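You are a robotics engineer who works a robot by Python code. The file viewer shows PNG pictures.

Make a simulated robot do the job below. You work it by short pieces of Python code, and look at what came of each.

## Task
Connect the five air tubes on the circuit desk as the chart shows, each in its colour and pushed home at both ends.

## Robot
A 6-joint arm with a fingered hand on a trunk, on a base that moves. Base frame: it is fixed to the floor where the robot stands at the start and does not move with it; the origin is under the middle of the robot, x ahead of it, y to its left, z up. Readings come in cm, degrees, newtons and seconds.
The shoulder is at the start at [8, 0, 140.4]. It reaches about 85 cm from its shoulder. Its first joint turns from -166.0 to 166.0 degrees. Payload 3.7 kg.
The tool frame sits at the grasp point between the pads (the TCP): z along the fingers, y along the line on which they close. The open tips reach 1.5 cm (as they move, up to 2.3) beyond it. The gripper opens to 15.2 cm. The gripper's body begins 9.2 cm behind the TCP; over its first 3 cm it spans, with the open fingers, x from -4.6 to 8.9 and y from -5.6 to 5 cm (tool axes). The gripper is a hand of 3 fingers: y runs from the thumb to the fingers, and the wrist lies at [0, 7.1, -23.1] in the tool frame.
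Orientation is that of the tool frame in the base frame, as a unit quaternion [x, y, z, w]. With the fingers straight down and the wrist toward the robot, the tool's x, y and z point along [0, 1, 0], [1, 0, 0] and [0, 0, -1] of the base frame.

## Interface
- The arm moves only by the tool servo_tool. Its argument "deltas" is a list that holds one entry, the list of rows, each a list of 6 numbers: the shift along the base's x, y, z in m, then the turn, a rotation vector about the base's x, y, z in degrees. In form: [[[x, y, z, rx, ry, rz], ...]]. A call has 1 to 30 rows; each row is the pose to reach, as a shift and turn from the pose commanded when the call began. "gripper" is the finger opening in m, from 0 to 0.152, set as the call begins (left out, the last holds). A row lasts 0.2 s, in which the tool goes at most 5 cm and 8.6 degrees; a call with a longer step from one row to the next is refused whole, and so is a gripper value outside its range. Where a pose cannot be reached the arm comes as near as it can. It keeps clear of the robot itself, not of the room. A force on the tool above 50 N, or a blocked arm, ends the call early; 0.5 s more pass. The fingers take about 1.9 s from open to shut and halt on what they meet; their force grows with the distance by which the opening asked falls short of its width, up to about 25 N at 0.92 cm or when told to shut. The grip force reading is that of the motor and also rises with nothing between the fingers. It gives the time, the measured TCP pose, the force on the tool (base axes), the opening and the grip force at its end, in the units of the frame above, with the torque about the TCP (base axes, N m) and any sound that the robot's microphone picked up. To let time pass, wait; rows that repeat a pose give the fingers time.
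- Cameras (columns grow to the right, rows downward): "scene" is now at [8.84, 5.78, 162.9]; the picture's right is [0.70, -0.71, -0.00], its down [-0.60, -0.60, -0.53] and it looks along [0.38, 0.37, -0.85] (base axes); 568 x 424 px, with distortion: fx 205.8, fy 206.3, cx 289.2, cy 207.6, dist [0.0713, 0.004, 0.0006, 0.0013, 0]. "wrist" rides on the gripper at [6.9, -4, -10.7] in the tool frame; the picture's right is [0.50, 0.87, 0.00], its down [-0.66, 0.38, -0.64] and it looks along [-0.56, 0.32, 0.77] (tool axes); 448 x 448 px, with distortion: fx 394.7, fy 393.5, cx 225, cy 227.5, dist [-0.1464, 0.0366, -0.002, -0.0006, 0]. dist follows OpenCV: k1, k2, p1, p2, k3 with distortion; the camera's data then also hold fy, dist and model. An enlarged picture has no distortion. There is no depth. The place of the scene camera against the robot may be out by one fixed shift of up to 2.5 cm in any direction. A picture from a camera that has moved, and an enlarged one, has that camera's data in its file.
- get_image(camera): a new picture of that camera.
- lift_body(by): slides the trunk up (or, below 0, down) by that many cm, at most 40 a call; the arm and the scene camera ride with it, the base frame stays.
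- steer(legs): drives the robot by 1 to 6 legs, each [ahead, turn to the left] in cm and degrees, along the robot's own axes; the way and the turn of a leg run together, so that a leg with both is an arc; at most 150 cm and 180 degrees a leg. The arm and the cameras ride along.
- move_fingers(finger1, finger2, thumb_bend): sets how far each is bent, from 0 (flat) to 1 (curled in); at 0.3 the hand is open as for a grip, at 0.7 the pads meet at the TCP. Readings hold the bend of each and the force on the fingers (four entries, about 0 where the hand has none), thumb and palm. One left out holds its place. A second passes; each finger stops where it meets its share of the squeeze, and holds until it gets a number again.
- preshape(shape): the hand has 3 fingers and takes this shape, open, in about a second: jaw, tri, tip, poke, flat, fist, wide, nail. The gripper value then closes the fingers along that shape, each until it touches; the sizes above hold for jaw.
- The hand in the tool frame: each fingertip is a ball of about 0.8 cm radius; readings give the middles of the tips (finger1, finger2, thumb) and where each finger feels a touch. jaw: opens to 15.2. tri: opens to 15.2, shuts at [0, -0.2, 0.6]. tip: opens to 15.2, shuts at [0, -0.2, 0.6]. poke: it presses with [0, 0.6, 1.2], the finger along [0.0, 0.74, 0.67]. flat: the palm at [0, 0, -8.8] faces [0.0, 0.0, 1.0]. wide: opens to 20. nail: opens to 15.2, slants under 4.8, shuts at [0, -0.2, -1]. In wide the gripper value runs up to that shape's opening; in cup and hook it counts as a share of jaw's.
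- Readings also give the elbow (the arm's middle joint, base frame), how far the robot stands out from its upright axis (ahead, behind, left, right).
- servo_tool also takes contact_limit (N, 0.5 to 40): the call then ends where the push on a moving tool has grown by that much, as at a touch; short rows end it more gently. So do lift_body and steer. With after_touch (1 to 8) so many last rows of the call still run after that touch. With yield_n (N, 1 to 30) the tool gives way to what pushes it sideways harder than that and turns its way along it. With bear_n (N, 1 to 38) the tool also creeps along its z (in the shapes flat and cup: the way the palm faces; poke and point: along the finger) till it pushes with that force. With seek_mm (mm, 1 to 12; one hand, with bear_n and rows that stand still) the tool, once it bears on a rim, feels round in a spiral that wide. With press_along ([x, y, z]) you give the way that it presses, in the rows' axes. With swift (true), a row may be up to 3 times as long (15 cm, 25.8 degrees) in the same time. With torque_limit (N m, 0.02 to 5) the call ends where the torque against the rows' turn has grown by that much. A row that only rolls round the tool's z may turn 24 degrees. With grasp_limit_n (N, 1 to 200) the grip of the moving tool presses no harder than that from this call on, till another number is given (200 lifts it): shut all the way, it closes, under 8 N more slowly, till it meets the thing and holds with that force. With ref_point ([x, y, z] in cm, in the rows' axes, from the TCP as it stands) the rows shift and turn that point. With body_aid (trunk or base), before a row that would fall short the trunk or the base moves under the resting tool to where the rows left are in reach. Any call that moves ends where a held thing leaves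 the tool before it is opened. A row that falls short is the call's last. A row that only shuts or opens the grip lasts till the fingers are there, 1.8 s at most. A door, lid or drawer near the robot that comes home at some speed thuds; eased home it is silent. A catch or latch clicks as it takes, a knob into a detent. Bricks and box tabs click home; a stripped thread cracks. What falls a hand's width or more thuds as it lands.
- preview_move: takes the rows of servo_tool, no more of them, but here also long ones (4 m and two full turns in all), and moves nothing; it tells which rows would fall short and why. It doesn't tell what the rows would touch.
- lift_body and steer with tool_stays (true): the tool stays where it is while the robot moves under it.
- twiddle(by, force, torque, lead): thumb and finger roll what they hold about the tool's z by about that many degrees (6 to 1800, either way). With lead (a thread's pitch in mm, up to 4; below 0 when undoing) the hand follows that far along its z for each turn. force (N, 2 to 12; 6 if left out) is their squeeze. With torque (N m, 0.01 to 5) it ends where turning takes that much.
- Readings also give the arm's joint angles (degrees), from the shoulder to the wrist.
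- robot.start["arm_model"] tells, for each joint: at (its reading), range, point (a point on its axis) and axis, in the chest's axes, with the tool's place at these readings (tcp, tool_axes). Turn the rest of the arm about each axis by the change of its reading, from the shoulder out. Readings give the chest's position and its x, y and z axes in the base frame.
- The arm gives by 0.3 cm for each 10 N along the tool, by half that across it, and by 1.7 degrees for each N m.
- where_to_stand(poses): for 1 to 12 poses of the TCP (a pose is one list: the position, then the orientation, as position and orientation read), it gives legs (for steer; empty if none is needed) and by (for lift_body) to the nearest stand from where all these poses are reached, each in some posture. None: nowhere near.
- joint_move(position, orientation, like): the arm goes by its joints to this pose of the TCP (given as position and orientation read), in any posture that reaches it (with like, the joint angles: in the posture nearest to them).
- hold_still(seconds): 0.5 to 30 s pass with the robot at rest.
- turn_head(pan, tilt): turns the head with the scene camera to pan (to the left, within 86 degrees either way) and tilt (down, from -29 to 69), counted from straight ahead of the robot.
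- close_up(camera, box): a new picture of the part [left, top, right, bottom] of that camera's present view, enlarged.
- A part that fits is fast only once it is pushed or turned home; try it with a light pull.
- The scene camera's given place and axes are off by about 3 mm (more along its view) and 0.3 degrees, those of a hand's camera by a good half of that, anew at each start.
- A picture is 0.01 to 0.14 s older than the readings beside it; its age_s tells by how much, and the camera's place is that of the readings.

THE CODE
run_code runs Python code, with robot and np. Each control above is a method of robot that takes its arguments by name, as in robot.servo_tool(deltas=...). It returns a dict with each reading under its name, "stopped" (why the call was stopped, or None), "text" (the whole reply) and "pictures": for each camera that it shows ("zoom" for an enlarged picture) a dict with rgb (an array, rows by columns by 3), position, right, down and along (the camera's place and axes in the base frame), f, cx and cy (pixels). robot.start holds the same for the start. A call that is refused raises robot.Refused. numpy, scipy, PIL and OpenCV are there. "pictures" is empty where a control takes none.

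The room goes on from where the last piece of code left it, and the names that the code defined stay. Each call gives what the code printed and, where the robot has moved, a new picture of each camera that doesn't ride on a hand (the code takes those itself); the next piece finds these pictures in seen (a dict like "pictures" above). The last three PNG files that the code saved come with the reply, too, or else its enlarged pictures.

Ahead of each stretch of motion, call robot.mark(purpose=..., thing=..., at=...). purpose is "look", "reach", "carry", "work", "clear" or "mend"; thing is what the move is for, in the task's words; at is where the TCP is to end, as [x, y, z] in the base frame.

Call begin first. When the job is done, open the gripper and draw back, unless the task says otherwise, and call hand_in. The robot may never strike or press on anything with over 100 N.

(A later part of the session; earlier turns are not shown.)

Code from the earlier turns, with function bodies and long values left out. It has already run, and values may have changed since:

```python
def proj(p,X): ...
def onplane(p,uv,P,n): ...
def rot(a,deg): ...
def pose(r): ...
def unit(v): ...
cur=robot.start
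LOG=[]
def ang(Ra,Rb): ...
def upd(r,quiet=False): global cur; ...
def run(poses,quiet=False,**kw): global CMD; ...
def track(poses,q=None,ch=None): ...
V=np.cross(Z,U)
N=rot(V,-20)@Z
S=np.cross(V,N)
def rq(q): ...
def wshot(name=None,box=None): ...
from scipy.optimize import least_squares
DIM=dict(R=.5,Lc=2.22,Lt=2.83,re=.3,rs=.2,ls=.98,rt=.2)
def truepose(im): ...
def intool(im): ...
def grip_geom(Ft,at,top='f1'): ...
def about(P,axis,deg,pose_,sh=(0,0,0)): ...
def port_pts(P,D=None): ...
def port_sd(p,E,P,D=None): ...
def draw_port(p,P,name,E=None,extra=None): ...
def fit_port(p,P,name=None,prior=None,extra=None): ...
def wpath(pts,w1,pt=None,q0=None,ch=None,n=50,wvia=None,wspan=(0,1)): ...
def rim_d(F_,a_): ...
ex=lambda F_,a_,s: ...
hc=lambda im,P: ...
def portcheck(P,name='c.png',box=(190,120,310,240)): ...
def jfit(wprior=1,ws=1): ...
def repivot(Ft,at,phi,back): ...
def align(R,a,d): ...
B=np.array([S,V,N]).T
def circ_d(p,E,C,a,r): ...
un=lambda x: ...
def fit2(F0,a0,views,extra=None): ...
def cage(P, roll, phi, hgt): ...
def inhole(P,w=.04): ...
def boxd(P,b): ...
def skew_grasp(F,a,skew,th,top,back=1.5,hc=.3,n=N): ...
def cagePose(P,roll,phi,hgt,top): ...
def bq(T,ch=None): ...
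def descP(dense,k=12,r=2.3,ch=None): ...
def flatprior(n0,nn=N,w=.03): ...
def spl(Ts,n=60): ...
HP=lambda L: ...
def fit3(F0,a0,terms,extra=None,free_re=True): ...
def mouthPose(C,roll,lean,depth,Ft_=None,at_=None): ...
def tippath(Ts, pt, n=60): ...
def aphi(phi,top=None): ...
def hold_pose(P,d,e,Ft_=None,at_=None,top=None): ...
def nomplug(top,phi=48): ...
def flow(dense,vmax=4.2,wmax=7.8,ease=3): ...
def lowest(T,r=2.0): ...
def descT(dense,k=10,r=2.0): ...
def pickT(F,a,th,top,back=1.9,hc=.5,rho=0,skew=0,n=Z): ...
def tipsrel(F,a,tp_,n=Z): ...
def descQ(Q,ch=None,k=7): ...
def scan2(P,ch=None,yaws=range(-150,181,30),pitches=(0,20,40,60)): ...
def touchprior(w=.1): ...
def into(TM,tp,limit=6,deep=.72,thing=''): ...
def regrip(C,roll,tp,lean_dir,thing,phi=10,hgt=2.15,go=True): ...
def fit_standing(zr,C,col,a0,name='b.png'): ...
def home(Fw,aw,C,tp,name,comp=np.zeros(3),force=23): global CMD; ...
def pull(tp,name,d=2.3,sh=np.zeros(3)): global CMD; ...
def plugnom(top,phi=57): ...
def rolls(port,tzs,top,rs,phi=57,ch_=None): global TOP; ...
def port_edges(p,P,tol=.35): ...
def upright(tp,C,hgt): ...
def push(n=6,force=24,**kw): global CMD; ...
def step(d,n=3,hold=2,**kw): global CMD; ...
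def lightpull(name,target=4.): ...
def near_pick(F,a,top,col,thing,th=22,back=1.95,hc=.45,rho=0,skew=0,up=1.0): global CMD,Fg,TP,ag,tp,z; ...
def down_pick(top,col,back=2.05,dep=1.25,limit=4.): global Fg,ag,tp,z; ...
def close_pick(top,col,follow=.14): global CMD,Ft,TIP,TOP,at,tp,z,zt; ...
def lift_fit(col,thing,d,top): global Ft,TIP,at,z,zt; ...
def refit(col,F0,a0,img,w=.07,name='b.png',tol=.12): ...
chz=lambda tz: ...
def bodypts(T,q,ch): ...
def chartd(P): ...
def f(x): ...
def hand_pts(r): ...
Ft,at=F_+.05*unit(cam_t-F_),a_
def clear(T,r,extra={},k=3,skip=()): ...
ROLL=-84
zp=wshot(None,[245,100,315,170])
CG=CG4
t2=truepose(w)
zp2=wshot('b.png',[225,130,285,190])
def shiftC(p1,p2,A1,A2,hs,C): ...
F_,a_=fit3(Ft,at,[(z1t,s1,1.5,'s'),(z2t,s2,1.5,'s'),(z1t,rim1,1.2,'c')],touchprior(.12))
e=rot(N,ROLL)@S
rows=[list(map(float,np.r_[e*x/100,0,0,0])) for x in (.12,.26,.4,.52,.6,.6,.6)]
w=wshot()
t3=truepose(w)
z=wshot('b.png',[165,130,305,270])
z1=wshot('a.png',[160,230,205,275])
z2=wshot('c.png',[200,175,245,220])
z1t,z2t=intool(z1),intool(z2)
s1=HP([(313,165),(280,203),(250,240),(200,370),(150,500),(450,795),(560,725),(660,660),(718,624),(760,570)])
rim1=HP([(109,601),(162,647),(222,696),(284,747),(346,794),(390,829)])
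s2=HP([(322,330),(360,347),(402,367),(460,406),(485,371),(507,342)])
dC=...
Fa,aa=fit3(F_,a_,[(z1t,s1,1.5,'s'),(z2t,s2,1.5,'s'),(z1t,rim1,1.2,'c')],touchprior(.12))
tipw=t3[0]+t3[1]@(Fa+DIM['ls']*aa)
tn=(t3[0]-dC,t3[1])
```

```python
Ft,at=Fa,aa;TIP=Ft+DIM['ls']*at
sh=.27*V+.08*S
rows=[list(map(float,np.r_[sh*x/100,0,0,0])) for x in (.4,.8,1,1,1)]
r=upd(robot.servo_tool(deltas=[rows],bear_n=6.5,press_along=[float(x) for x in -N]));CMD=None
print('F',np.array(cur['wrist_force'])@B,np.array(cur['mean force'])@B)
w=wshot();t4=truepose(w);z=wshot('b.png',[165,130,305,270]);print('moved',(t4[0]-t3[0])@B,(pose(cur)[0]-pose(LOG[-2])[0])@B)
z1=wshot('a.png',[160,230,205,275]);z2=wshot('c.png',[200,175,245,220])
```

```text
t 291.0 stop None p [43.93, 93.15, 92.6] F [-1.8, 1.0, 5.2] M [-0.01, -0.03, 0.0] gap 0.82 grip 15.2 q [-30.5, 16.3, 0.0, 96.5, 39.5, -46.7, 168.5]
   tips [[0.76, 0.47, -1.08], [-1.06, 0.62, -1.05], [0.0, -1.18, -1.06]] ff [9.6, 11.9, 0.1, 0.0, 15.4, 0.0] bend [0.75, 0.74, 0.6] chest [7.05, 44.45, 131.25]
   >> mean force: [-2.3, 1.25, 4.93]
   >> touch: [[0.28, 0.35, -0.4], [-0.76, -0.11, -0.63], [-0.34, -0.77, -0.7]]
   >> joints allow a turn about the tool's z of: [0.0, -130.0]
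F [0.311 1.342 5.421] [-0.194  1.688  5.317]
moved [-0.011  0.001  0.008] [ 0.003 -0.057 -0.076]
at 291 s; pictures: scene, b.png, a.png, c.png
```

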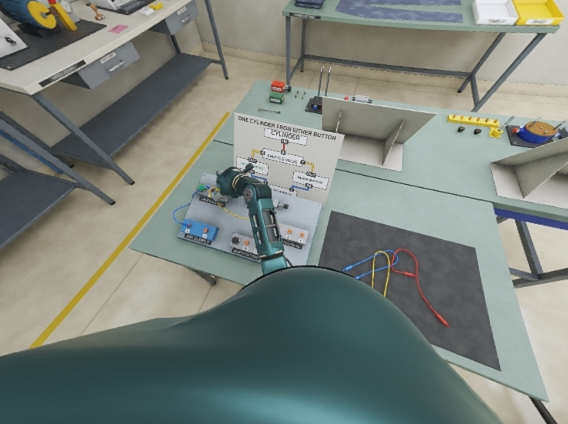

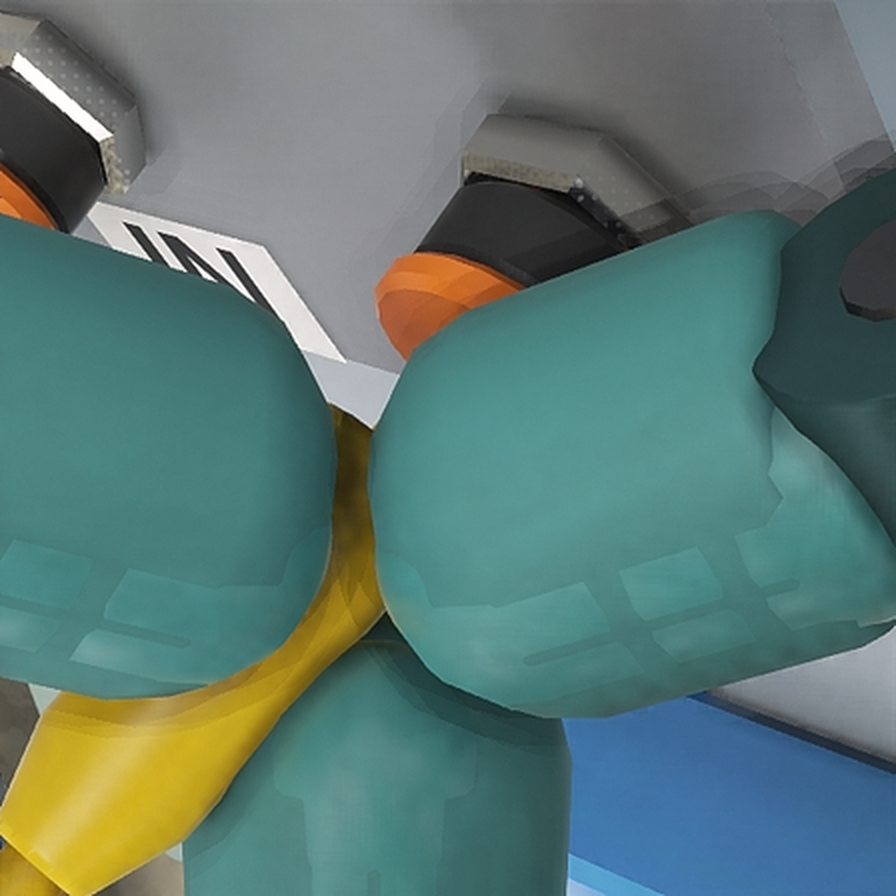

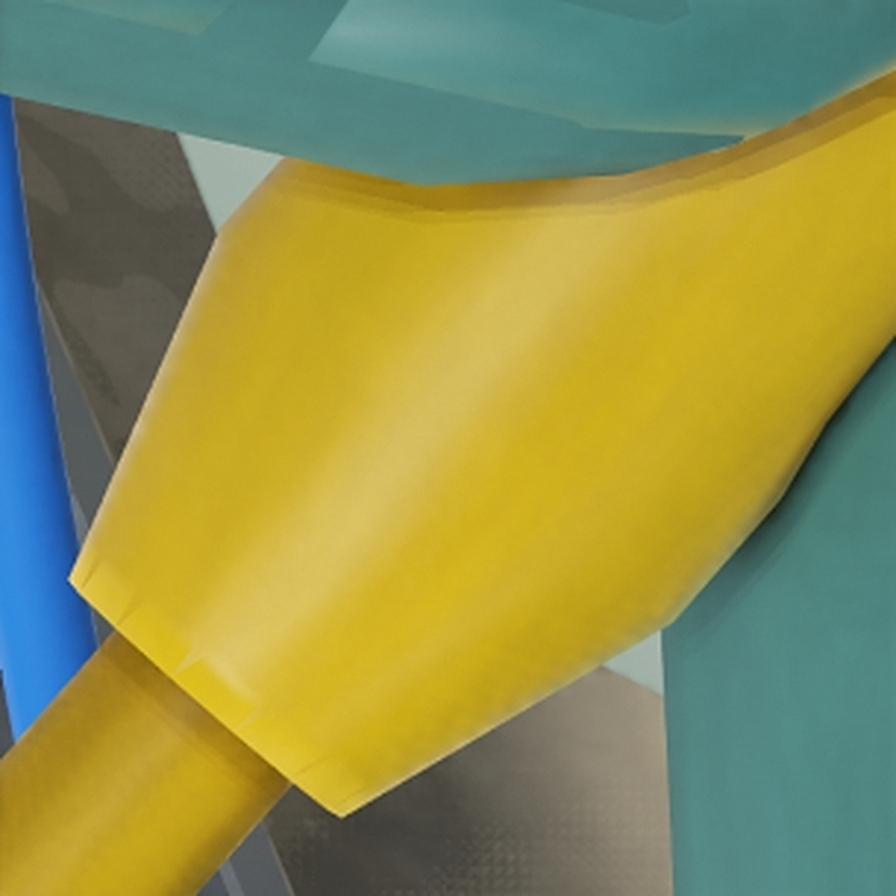

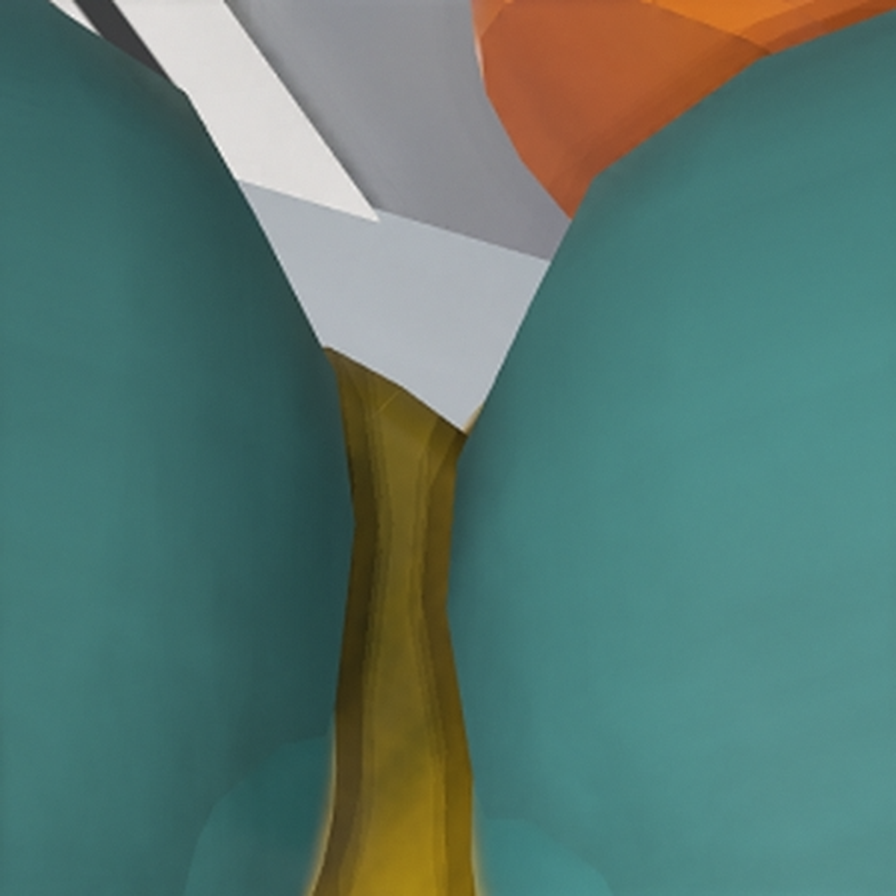

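```python
z1t,z2t=intool(z1),intool(z2)
s1=HP([(283,158),(250,195),(218,234),(165,355),(115,472),(400,785),(500,724),(600,667),(668,627),(720,568)]);rim1=HP([(68,580),(117,630),(176,682),(236,733),(293,781),(342,818)])
s2=HP([(328,347),(365,367),(403,387),(462,430),(482,405)])
dC=shiftC(zp,z,[(399,94),(636,115),(353,158),(586,189),(570,218),(22,694),(230,355)],[(490,114),(602,134),(464,154),(578,177),(570,191),(345,361),(399,256)],[-1.3,-1.3,-.98,-.98,-.88,-1.3,-.19],CG)
Fa,aa=fit3(Ft,at,[(z1t,s1,1.5,'s'),(z2t,s2,1.5,'s'),(z1t,rim1,1.2,'c')],touchprior(.12));grip_geom(Fa,aa,'f1')
tipw=t4[0]+t4[1]@(Fa+DIM['ls']*aa);print('tip (raw fit)',(tipw-CG-dC)@B,'axis',t4[1]@aa@B,'ray',unit(tipw-z['position'])@B)
tn=(t4[0]-dC,t4[1]);print(clear(tn,.95),(tn[0]+tn[1]@np.array(cur['fingertips'][0])-CG)@B)
draw_port(z,CG+dC,'a.png',None,(t4[0]+t4[1]@Fa,t4[1]@aa))
```

```text
[ 0.1  0.1  2.3  0.9 -0.9 -1.  -0.4 -0.2 -0.2  0.1  0.5 -0.3 -0.2  0.2 -0.1 -0.  -0.5  0.2  0.6 -1.2  1.5 -0.7 -1.2 -0.2] shift [-0.117 -0.125  0.014]
[-0.2 -0.2  0.2  0.3  0.1  0.3 -0.2  0.5  0.5 -0.4  3.1 -0.1  0.  -0.8 -0.2  0.2  0.3 -0.1 -0.4 -0.3 -0.1  0.5  1.   0.8 -0.3 -0.3] sd [0.002 0.02  0.014 0.008 0.005]
plug in tool [ 0.207 -0.106 -0.147] [0.75  0.321 0.578] phi 54.7 lat -0.20 yaw -5.6
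   f1 (fwd,lat,up) [0.06  0.065 1.225]
   f2 (fwd,lat,up) [-1.239  1.096  0.46 ]
   th (fwd,lat,up) [-1.028 -0.966  0.199]
   touch f1 [0.055 0.312 0.421]
   touch f2 [-1.006  0.394 -0.042]
   touch th [-0.943 -0.388 -0.071]
tip (raw fit) [ 0.008 -0.014 -0.293] axis [ 0.026 -0.187 -0.982] ray [-0.69   0.613 -0.386]
[(0.09, 'f1t', 'gOUT'), (0.62, 'f1k', 'grn'), (1.02, 'f1m', 'cyl')] [ 0.033 -1.05   0.82 ]
at 291 s; pictures: a.png
```

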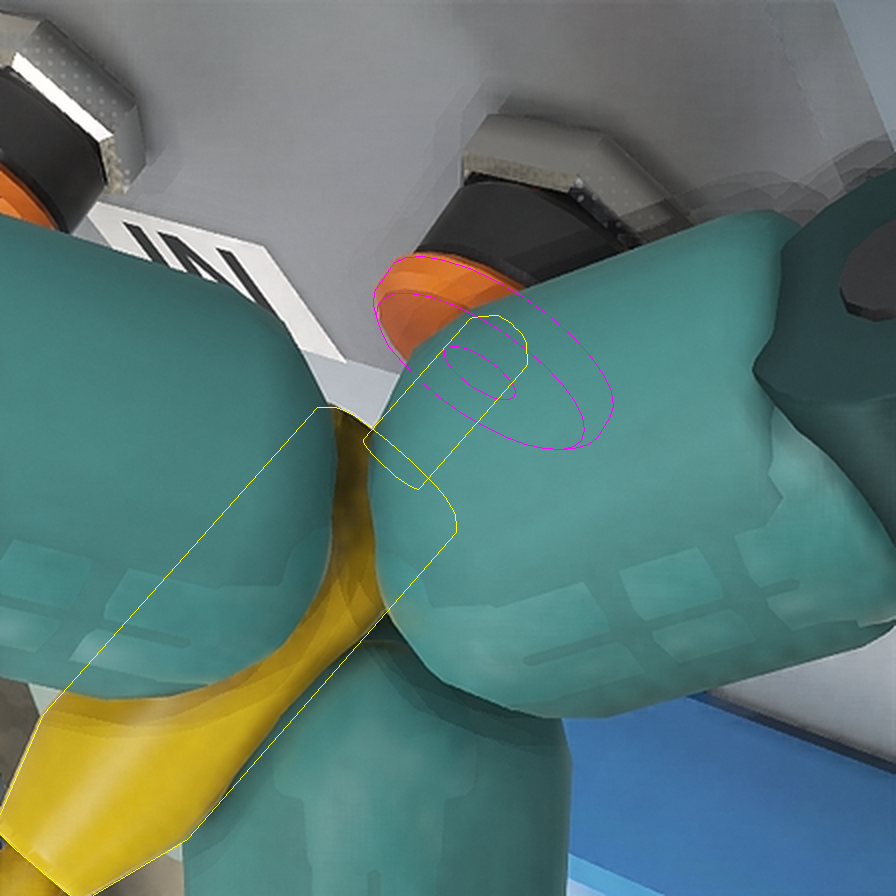

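```python
Ft,at=Fa,aa;TIP=Ft+DIM['ls']*at
e=rot(N,ROLL)@S;e2=rot(N,ROLL+18)@S;latw=np.cross(N,e)
Pc_t=Ft-1.0*at;Pc=tn[0]+tn[1]@Pc_t;print((Pc-CG)@B)
sg=1 if (rot(latw,15)@tn[1][:,2])@-N>tn[1][:,2]@-N else -1
rows_T=[]
for f_ in (.1,.25,.45,.65,.85,1):
    R=rot(N,18*min(1,f_*1.1))@rot(latw,sg*15*f_)@tn[1];P=Pc+(.2*e2+.27*e)*min(1,f_*1.6)
    rows_T.append((P-R@Pc_t,R))
print([rq(q_) for q_ in track(rows_T)]);print([clear(T,1.0,k=2,skip=('gOUT',)) for T in rows_T[1::2]])
print(np.degrees(np.arccos(-tn[1][:,2]@N)),np.degrees(np.arccos(-rows_T[-1][1][:,2]@N)))
```

```text
[-0.042  0.352  1.632]
[(-30, 18, 96, 39, -49, 168), (-31, 20, 95, 38, -53, 167), (-31, 22, 94, 36, -58, 166), (-31, 24, 93, 34, -62, 164), (-32, 26, 92, 33, -66, 162), (-33, 27, 92, 30, -68, 162)]
[[(0.91, 'f1k', 'grn'), (1.2, 'f1m', 'cIN')], [(1.28, 'f1d', 'grn'), (1.47, 'f1m', 'cIN')], [(1.46, 'thk', 'gIN'), (1.52, 'f1d', 'grn')]]
43.99621796356442 29.51734301219735
at 291 s; pictures: none, as the robot has not moved
```

```python
CMD=tn
r=run(rows_T+[rows_T[-1]],bear_n=2.5,press_along=[float(x) for x in -N],grasp_limit_n=13)
print('F',np.array(cur['wrist_force'])@B)
w=wshot('a.png');t5=truepose(w);z=wshot('b.png',[165,140,305,280]);print('vs plan',(t5[0]-rows_T[-1][0])@B,ang(t5[1],rows_T[-1][1]))
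```

```text
t 292.7 stop None p [44.2, 92.71, 92.79] F [-2.2, 4.1, 3.6] M [0.06, 0.04, 0.04] gap 0.52 grip 13.2 q [-33.4, 26.3, 0.0, 93.0, 30.1, -67.5, 162.7]
   tips [[0.43, 0.21, -1.43], [-0.99, 0.61, -0.84], [0.07, -1.18, -1.02]] ff [5.2, 14.8, 0.1, 0.0, 16.4, 0.0] bend [0.77, 0.73, 0.6] chest [7.09, 44.62, 131.15]
   >> touch: [[-0.15, -0.12, -0.74], [-0.77, 0.05, -0.58], [-0.45, -0.82, -0.54]]
   >> joints allow a turn about the tool's z of: [0.0, -100.0]
F [-0.018  4.459  3.837]
vs plan [-0.158  0.131 -0.008] 0.25572015790887886
at 293 s; pictures: scene, a.png, b.png
```

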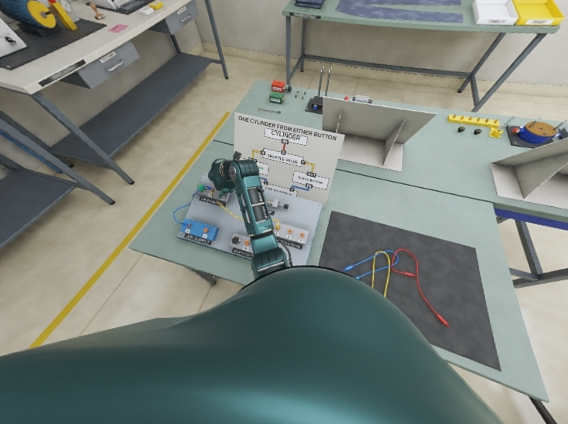

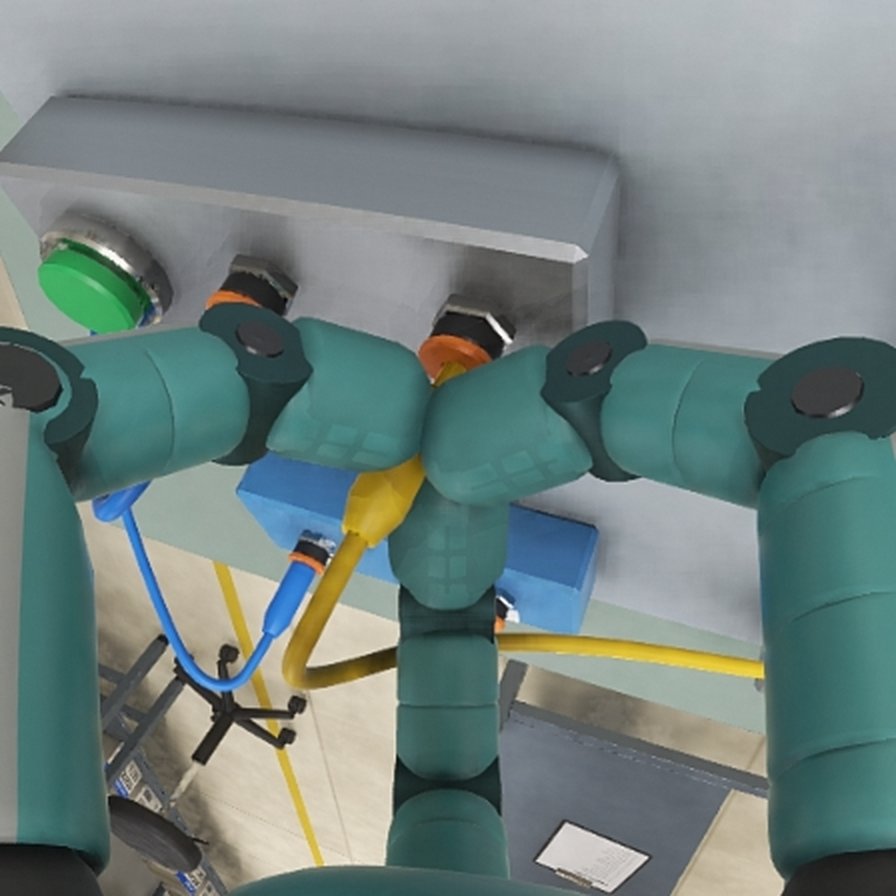

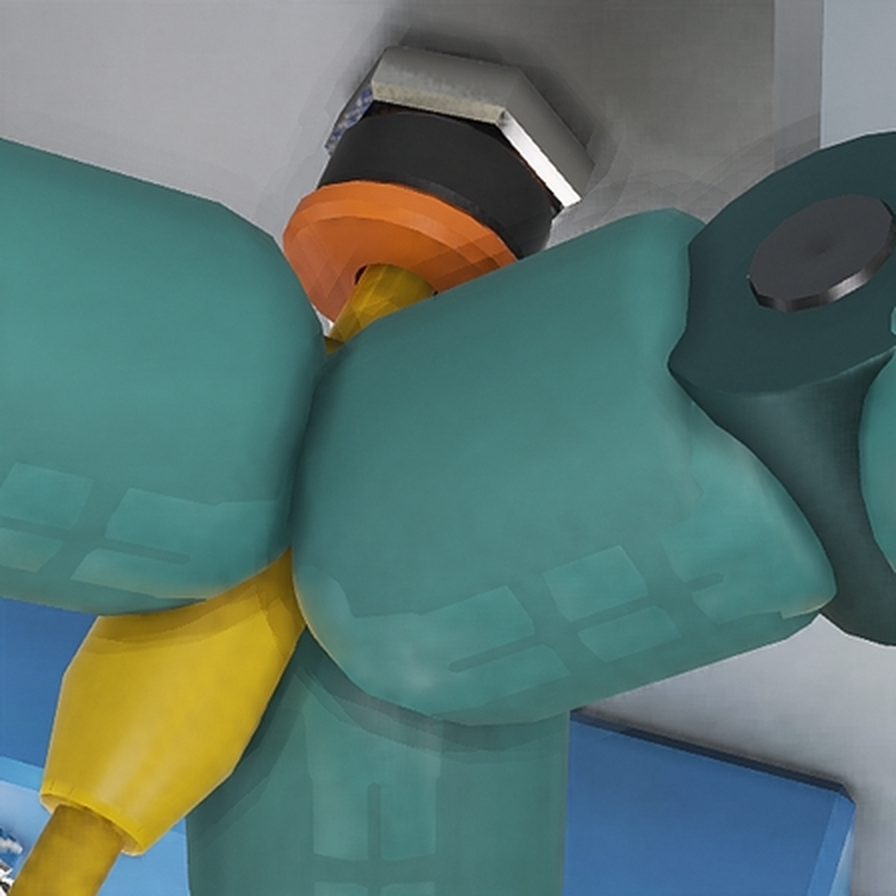

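```python
zt=intool(z);z1=wshot('c.png',[165,228,215,278]);z2=wshot('b.png',[200,150,260,210])
C5=fit_port(z2,CG,None,prior=.08)
s0=HP([(98,618),(65,675),(52,740),(41,795),(140,853),(190,812),(232,771),(262,710),(300,635),(372,267),(350,300),(328,338),(436,292)])
a0=t5[1].T@-N;F0=t5[1].T@(C5+.62*N-t5[0])
Fa,aa=fit3(F0,a0,[(zt,s0,.8,'s')],lambda F_,a_:inhole(C5,.04)(t5[0]+t5[1]@F_,t5[1]@a_));grip_geom(Fa,aa,'f1')
print('tip',(t5[0]+t5[1]@(Fa+DIM['ls']*aa)-C5)@B,'axis',t5[1]@aa@B);draw_port(z,C5,'a.png',None,(t5[0]+t5[1]@Fa,t5[1]@aa))
```

```text
port [44.577 92.911 92.087] moved [ 0.009 -0.128 -0.02 ] n 336 rms 1.17 sd 0.035
[ 0.1  0.1 -0.6 -1.  -0.6  1.2 -0.  -2.  -3.9 -1.7 -0.2 -0.6 -0.5 -0.6 -1.5 -0.7  0.3] sd [0.05  0.051 0.05  0.03  0.026]
plug in tool [-0.009 -0.277  0.123] [0.53  0.201 0.824] phi 34.6 lat -0.24 yaw -5.2
   f1 (fwd,lat,up) [-0.948  0.031  1.393]
   f2 (fwd,lat,up) [-1.135  1.146  0.276]
   th (fwd,lat,up) [-1.081 -0.942  0.268]
   touch f1 [-0.754  0.111  0.456]
   touch f2 [-0.917  0.583  0.021]
   touch th [-0.889 -0.321 -0.188]
tip [-0.028 -0.001 -0.328] axis [ 0.007 -0.105 -0.994]
at 293 s; pictures: c.png, b.png, a.png
```

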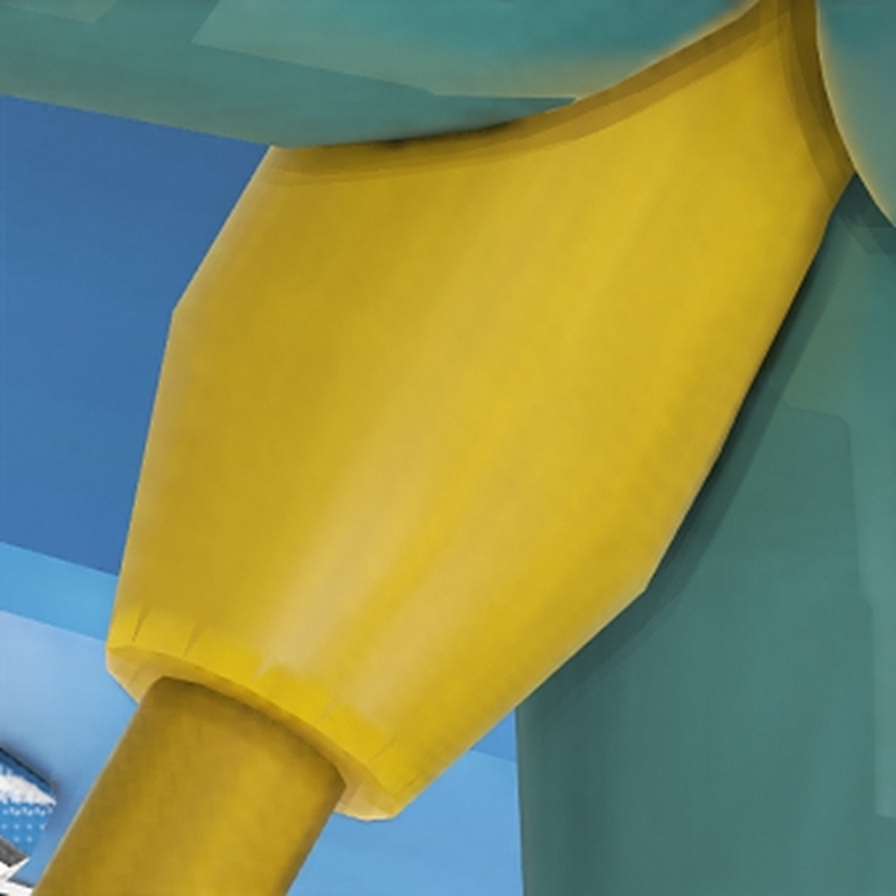

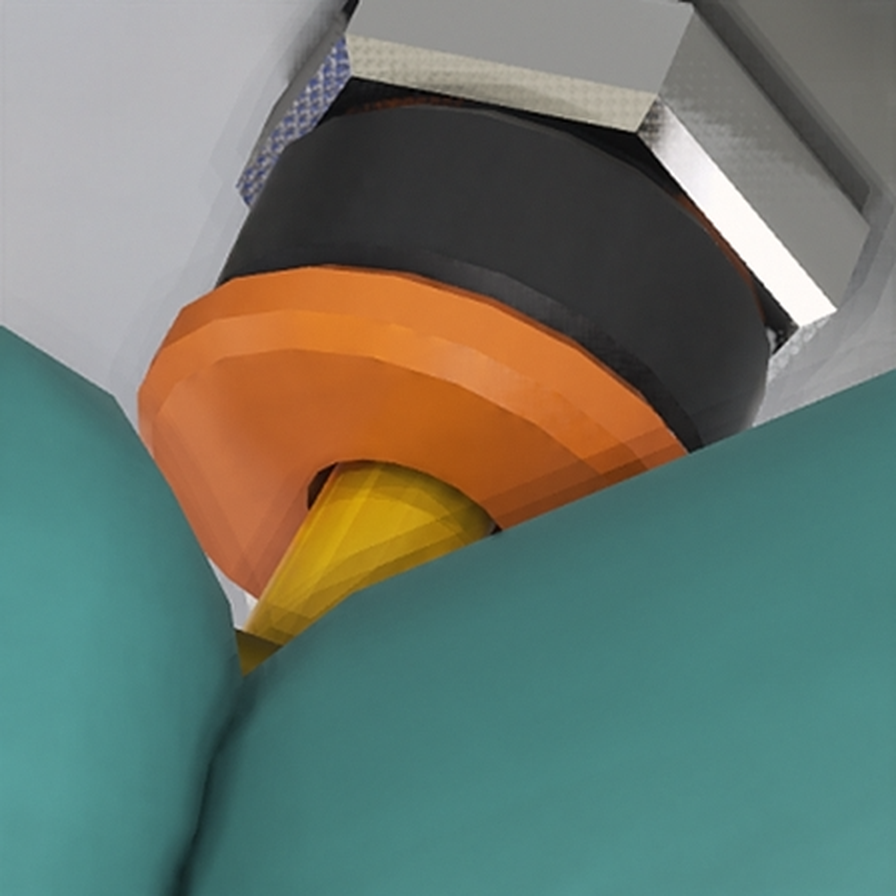

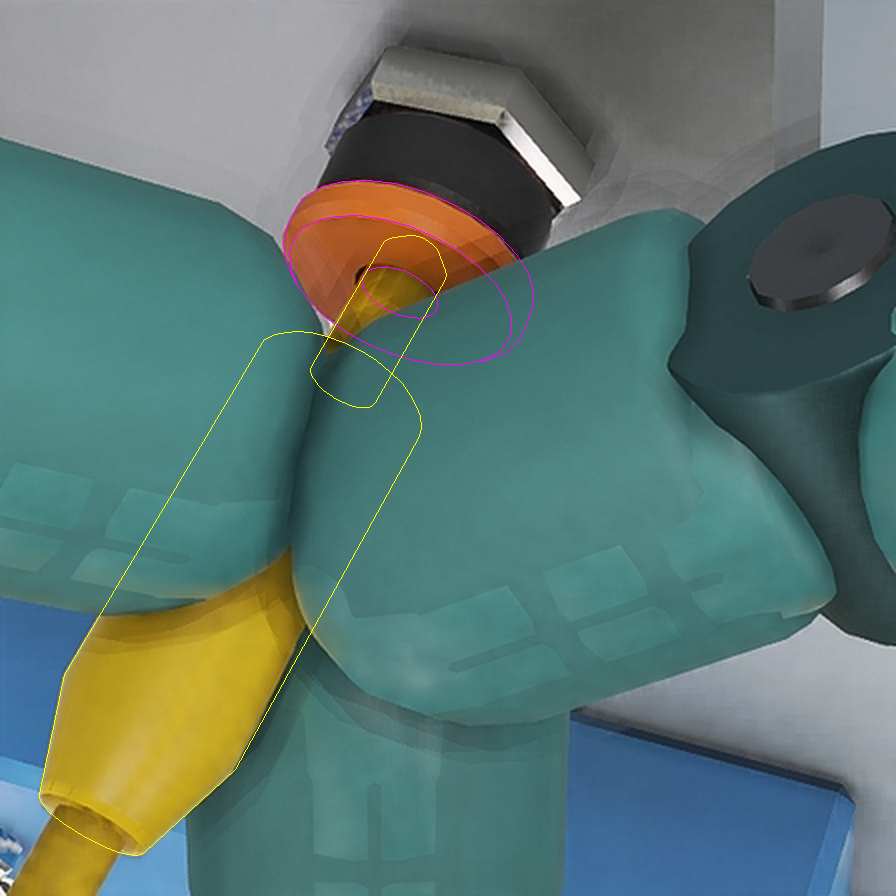

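```python
Ft,at=Fa,aa;TIP=Ft+DIM['ls']*at
def hand_pts3(rs):
    out=[]
    for nm,r_ in zip(('f1','f2','th'),rs): out+=[x for x in hand_pts(r_) if x[0][:2]==nm]
    return out
tq=(t5[0]-(C5-CG),t5[1])
for dg in (0,4,7):
    T=about(CG-.2*N,S,dg if (rot(S,dg)@tq[1]@at)@V>(tq[1]@at)@V else -dg,tq);T2=(T[0]-.66*N,T[1])
    print(dg,np.round(T[1]@at@B,3),clear(T2,.55,k=4),rq(track([T2])[0]))
```

```text
0 [ 0.007 -0.105 -0.994] [(-0.0, 'f1t', 'gOUT'), (0.92, 'f1k', 'grn'), (1.33, 'thk', 'gIN'), (2.19, 'f1m', 'cIN')] (-33, 27, 91, 30, -66, 162)
4 [ 0.007 -0.036 -0.999] [(-0.03, 'f1t', 'gOUT'), (0.78, 'f1k', 'grn'), (1.52, 'thk', 'gIN'), (1.8, 'f1m', 'cIN')] (-31, 25, 91, 36, -64, 158)
7 [ 0.007  0.017 -1.   ] [(-0.04, 'f1t', 'gOUT'), (0.67, 'f1k', 'grn'), (1.52, 'f1m', 'cyl'), (1.59, 'f1m', 'cIN')] (-30, 24, 91, 40, -63, 155)
at 293 s; pictures: none, as the robot has not moved
```

```python
sgn=1 if (rot(S,4)@tq[1]@at)@V>(tq[1]@at)@V else -1
Ts=[]
for f_ in (.3,.65,1,1,1):
    T=about(CG-.2*N,S,sgn*6*f_,tq);Ts.append((T[0]+.29*V*f_,T[1]))
CMD=tq
r=run(Ts,bear_n=9,press_along=[float(x) for x in -N],grasp_limit_n=20)
print('F',np.array(cur['wrist_force'])@B)
w=wshot();t6=truepose(w);z=wshot('b.png',[165,140,305,280]);z2=wshot('a.png',[200,150,260,210]);z1=wshot('c.png',[165,228,215,278])
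```

```text
t 294.0 stop None p [44.21, 92.82, 92.57] F [-4.9, 2.3, 6.8] M [0.06, 0.01, 0.03] gap 0.42 grip 20.0 q [-31.0, 24.5, 0.0, 92.1, 38.4, -63.8, 157.6]
   tips [[0.43, 0.21, -1.43], [-1.08, 0.7, -0.94], [0.03, -1.2, -0.94]] ff [13.2, 19.3, 0.0, 0.1, 23.2, 0.0] bend [0.78, 0.73, 0.61] chest [7.01, 44.55, 131.29]
   >> mean force: [-4.74, 2.59, 6.35]
   >> touch: [[-0.16, -0.18, -0.8], [-0.74, -0.05, -0.48], [-0.35, -0.76, -0.49]]
   >> joints allow a turn about the tool's z of: [10.0, -100.0]
F [-1.749  3.24   7.873]
at 294 s; pictures: scene, b.png, a.png, c.png
```

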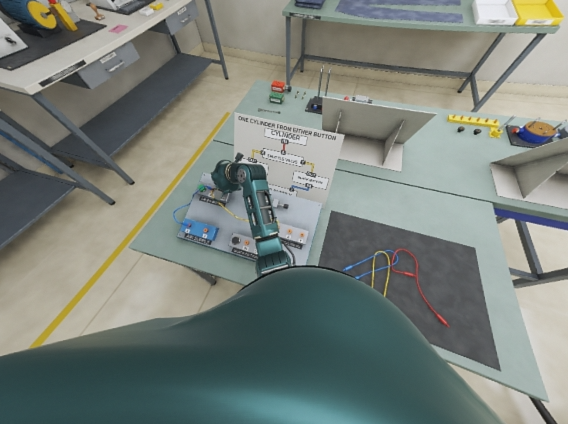

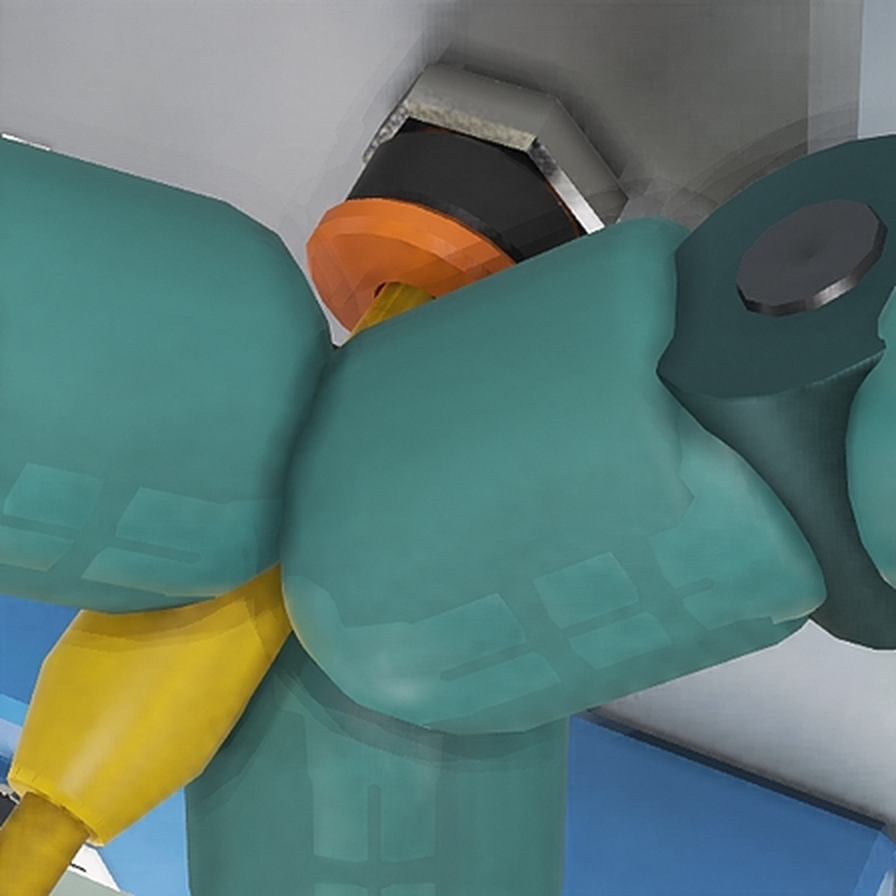

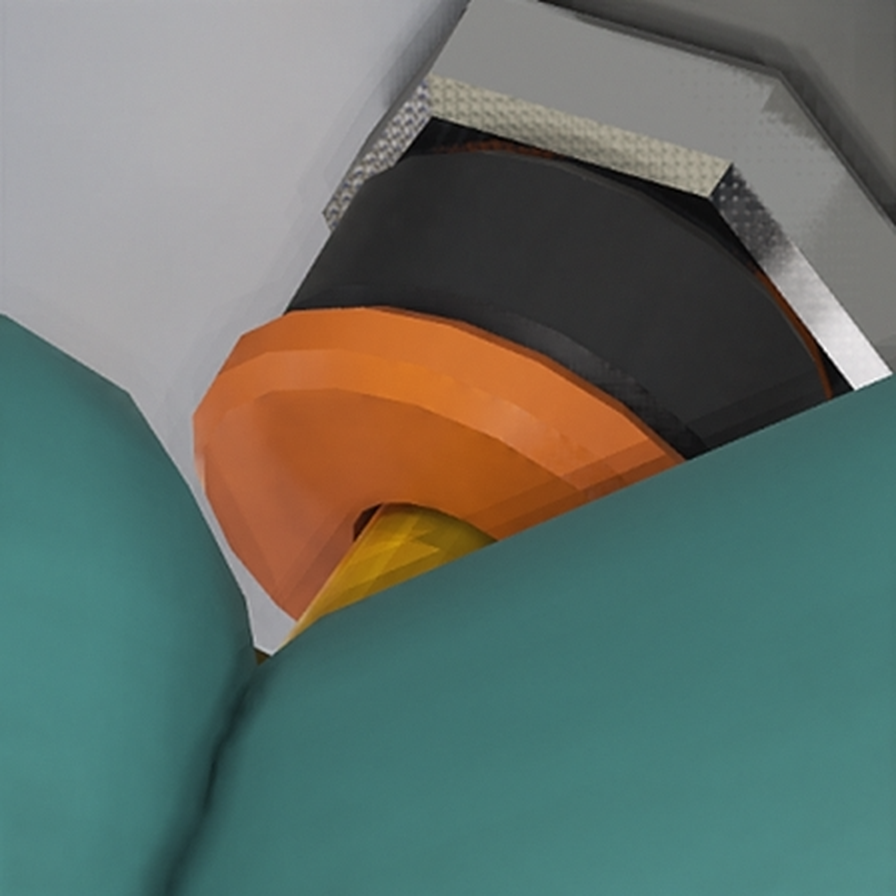

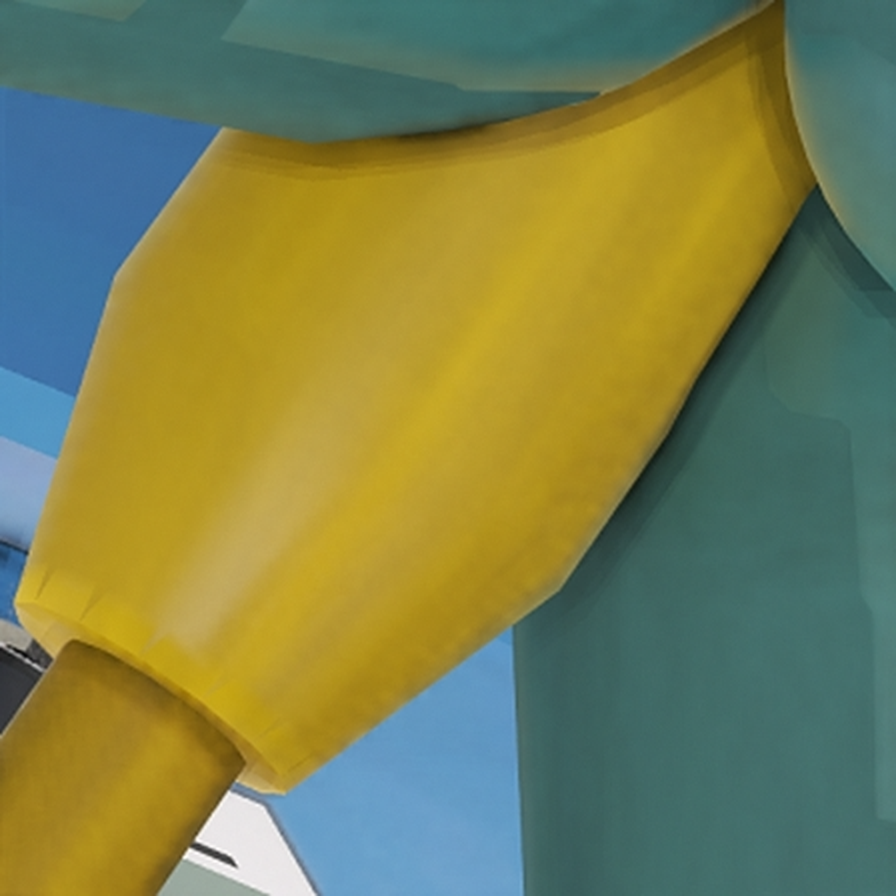

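```python
zt=intool(z);z1t=intool(z1);z2t=intool(z2)
C6=fit_port(z2,CG,None,prior=.08)
s1=HP([(222,130),(170,200),(119,270),(70,425),(20,585),(15,605),(285,794),(400,712),(500,637),(558,594),(610,522)])
rim1=HP([(17,603),(40,603),(78,617),(140,655),(200,704),(255,752),(283,787)])
s2=HP([(383,506),(340,570),(290,640),(257,649),(272,656)])
Fa,aa=fit3(Ft,at,[(z1t,s1,1.5,'s'),(z2t,s2,1.5,'s'),(z1t,rim1,2.5,'c')],lambda F_,a_:inhole(C6,.04)(t6[0]+t6[1]@F_,t6[1]@a_));grip_geom(Fa,aa,'f1')
print('tip',(t6[0]+t6[1]@(Fa+DIM['ls']*aa)-C6)@B,'axis',t6[1]@aa@B);draw_port(z,C6,'a.png',None,(t6[0]+t6[1]@Fa,t6[1]@aa))
```

```text
port [44.697 92.949 92.173] moved [ 0.129 -0.09   0.066] n 375 rms 1.16 sd 0.036
[-0.   0.1  0.1 -0.2 -0.2 -0.6 -0.5  0.3 -0.1 -0.1  0.1  0.7 -0.1 -0.3 -0.4 -0.5  0.2  0.6  0.8  0.3 -0.7 -0.5 -0.1 -0.9 -0.2 -3.7  2.2] sd [0.021 0.035 0.017 0.016 0.008]
plug in tool [ 0.02  -0.22   0.046] [0.583 0.277 0.764] phi 40.2 lat -0.20 yaw -3.0
   f1 (fwd,lat,up) [-0.77   0.067  1.391]
   f2 (fwd,lat,up) [-1.139  1.277  0.314]
   th (fwd,lat,up) [-1.019 -0.919  0.227]
   touch f1 [-0.74   0.067  0.444]
   touch f2 [-0.797  0.49  -0.079]
   touch th [-0.774 -0.319 -0.121]
tip [-0.143  0.061 -0.459] axis [ 0.02  -0.109 -0.994]
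at 294 s; pictures: a.png
```

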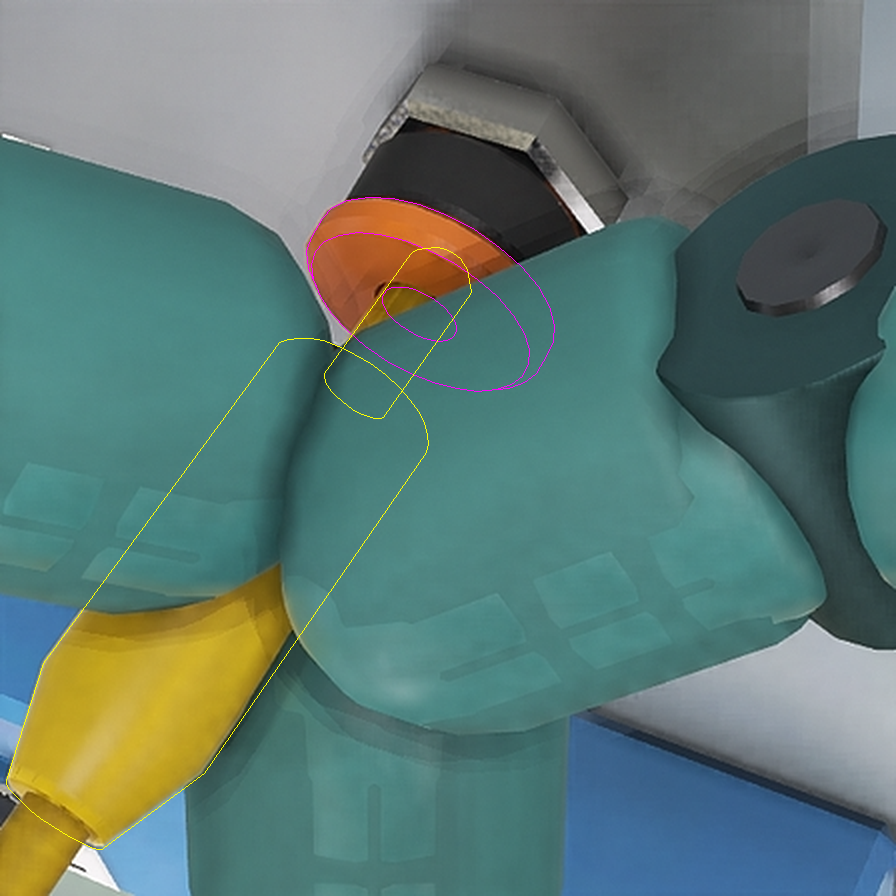

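```python
sh=-.27*V-.22*S
robot.mark(purpose='work',thing='push yellow tube plug home in green button OUT',at=[float(x) for x in t6[0]-.58*N])
rows=[list(map(float,np.r_[sh*x/100,0,0,0])) for x in (.4,.8,1,1,1,1,1)]
r=upd(robot.servo_tool(deltas=[rows],bear_n=22,press_along=[float(x) for x in -N],grasp_limit_n=25));CMD=None
print('F',np.array(cur['wrist_force'])@B,cur.get('heard'))
w=wshot('c.png');t7=truepose(w);z=wshot('b.png',[160,140,300,280]);z2=wshot('a.png',[200,150,260,210]);print('moved',(t7[0]-t6[0])@B)
```

```text
t 295.6 stop None p [44.28, 92.75, 92.16] F [-9.1, 5.1, 18.6] M [0.09, 0.02, 0.05] gap 0.41 grip 25.3 q [-30.5, 24.2, 0.0, 91.1, 40.0, -62.5, 155.7]
   tips [[0.27, 0.21, -1.5], [-1.08, 0.7, -0.94], [0.03, -1.2, -0.94]] ff [23.2, 23.3, 0.0, 0.1, 30.6, 0.0] bend [0.79, 0.73, 0.61] chest [6.82, 44.3, 131.27]
   >> mean force: [-8.48, 4.83, 17.63]
   >> touch: [[-0.27, -0.18, -0.86], [-0.8, 0.03, -0.57], [-0.39, -0.72, -0.54]]
   >> joints allow a turn about the tool's z of: [10.0, -110.0]
F [-1.049  6.828 20.176] None
moved [-0.164 -0.131 -0.33 ]
at 296 s; pictures: scene, c.png, b.png, a.png
```

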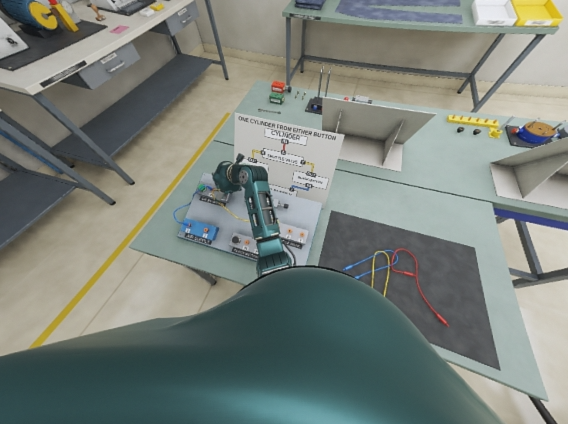

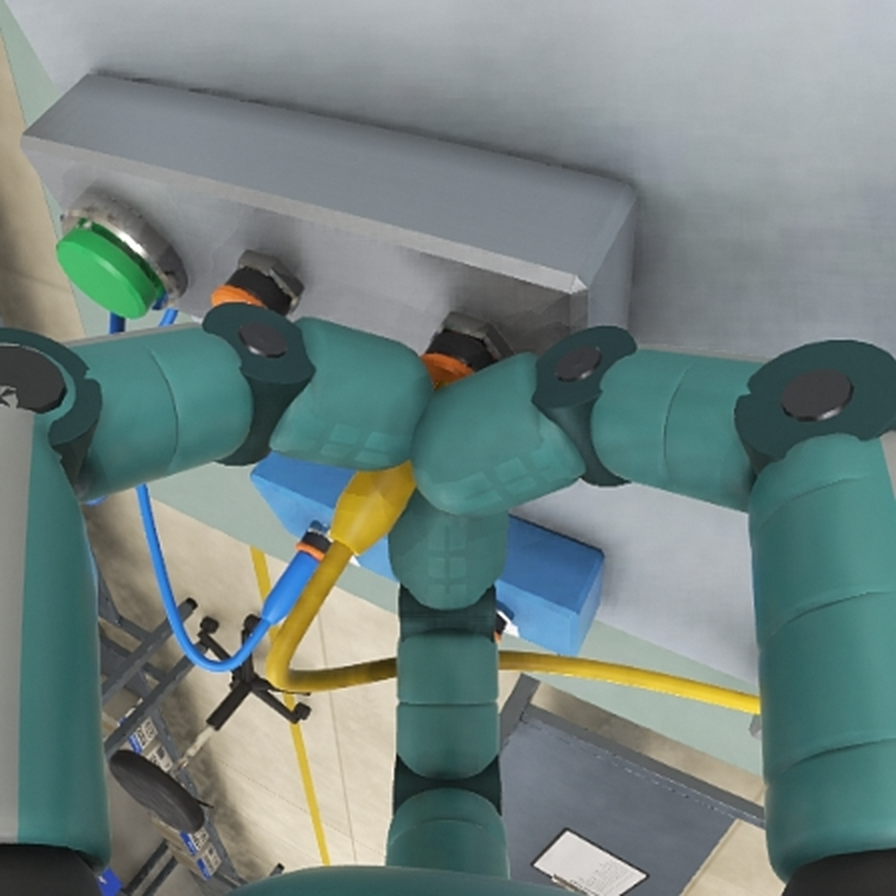

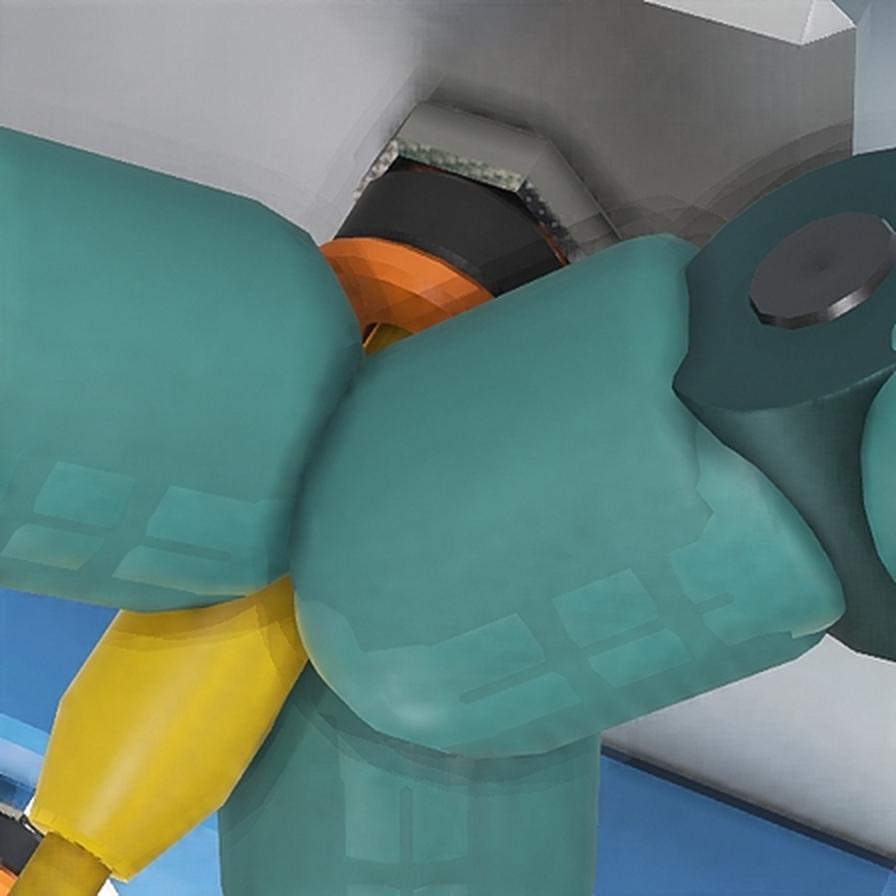

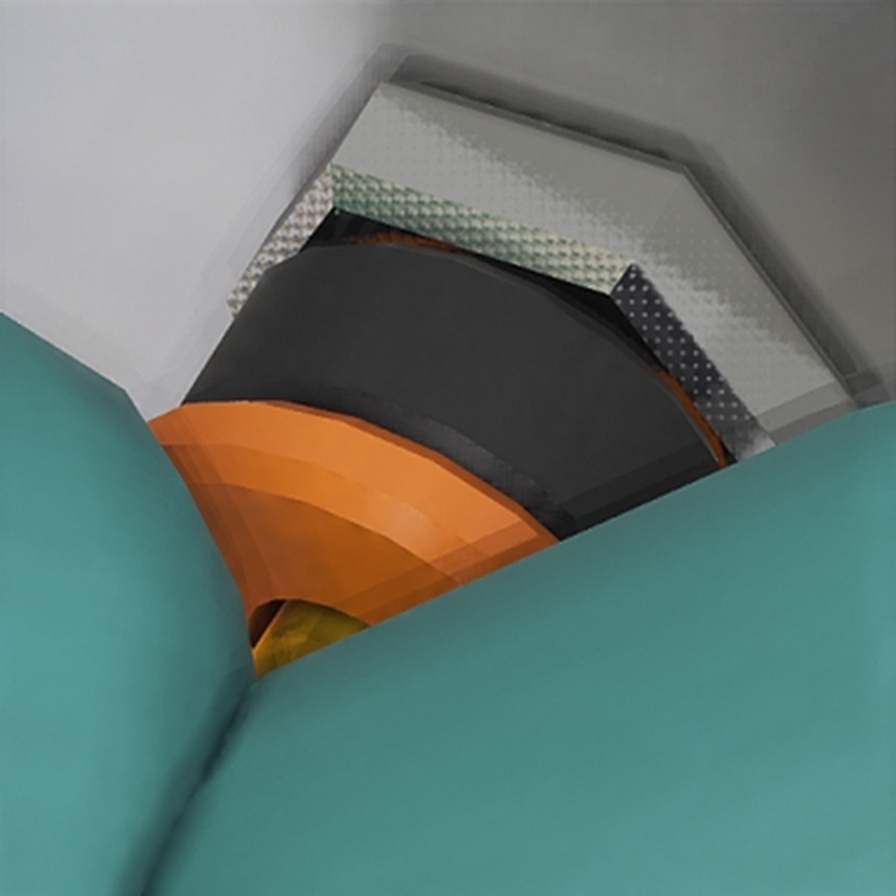

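```python
z1=wshot('c.png',[160,228,210,278]);zt=intool(z);z1t=intool(z1);z2t=intool(z2)
dC=shiftC(zp,z2,[(399,94),(636,115),(353,158),(586,189),(570,218),(362,197)],[(382,83),(681,169),(331,163),(630,264),(611,294),(337,208)],[-1.3,-1.3,-.98,-.98,-.88,-.88],CG);C7=CG+dC
```

```text
[-1.4  1.5 -0.1  0.1 -0.1  0.1  1.4 -2.3  0.7 -0.8 -0.4  0.5 -0.8 -0.3 -0.  -0.   0.2  0.5 -1.  -1.3 -0.8] shift [-0.175 -0.122 -0.038]
at 296 s; pictures: c.png
```

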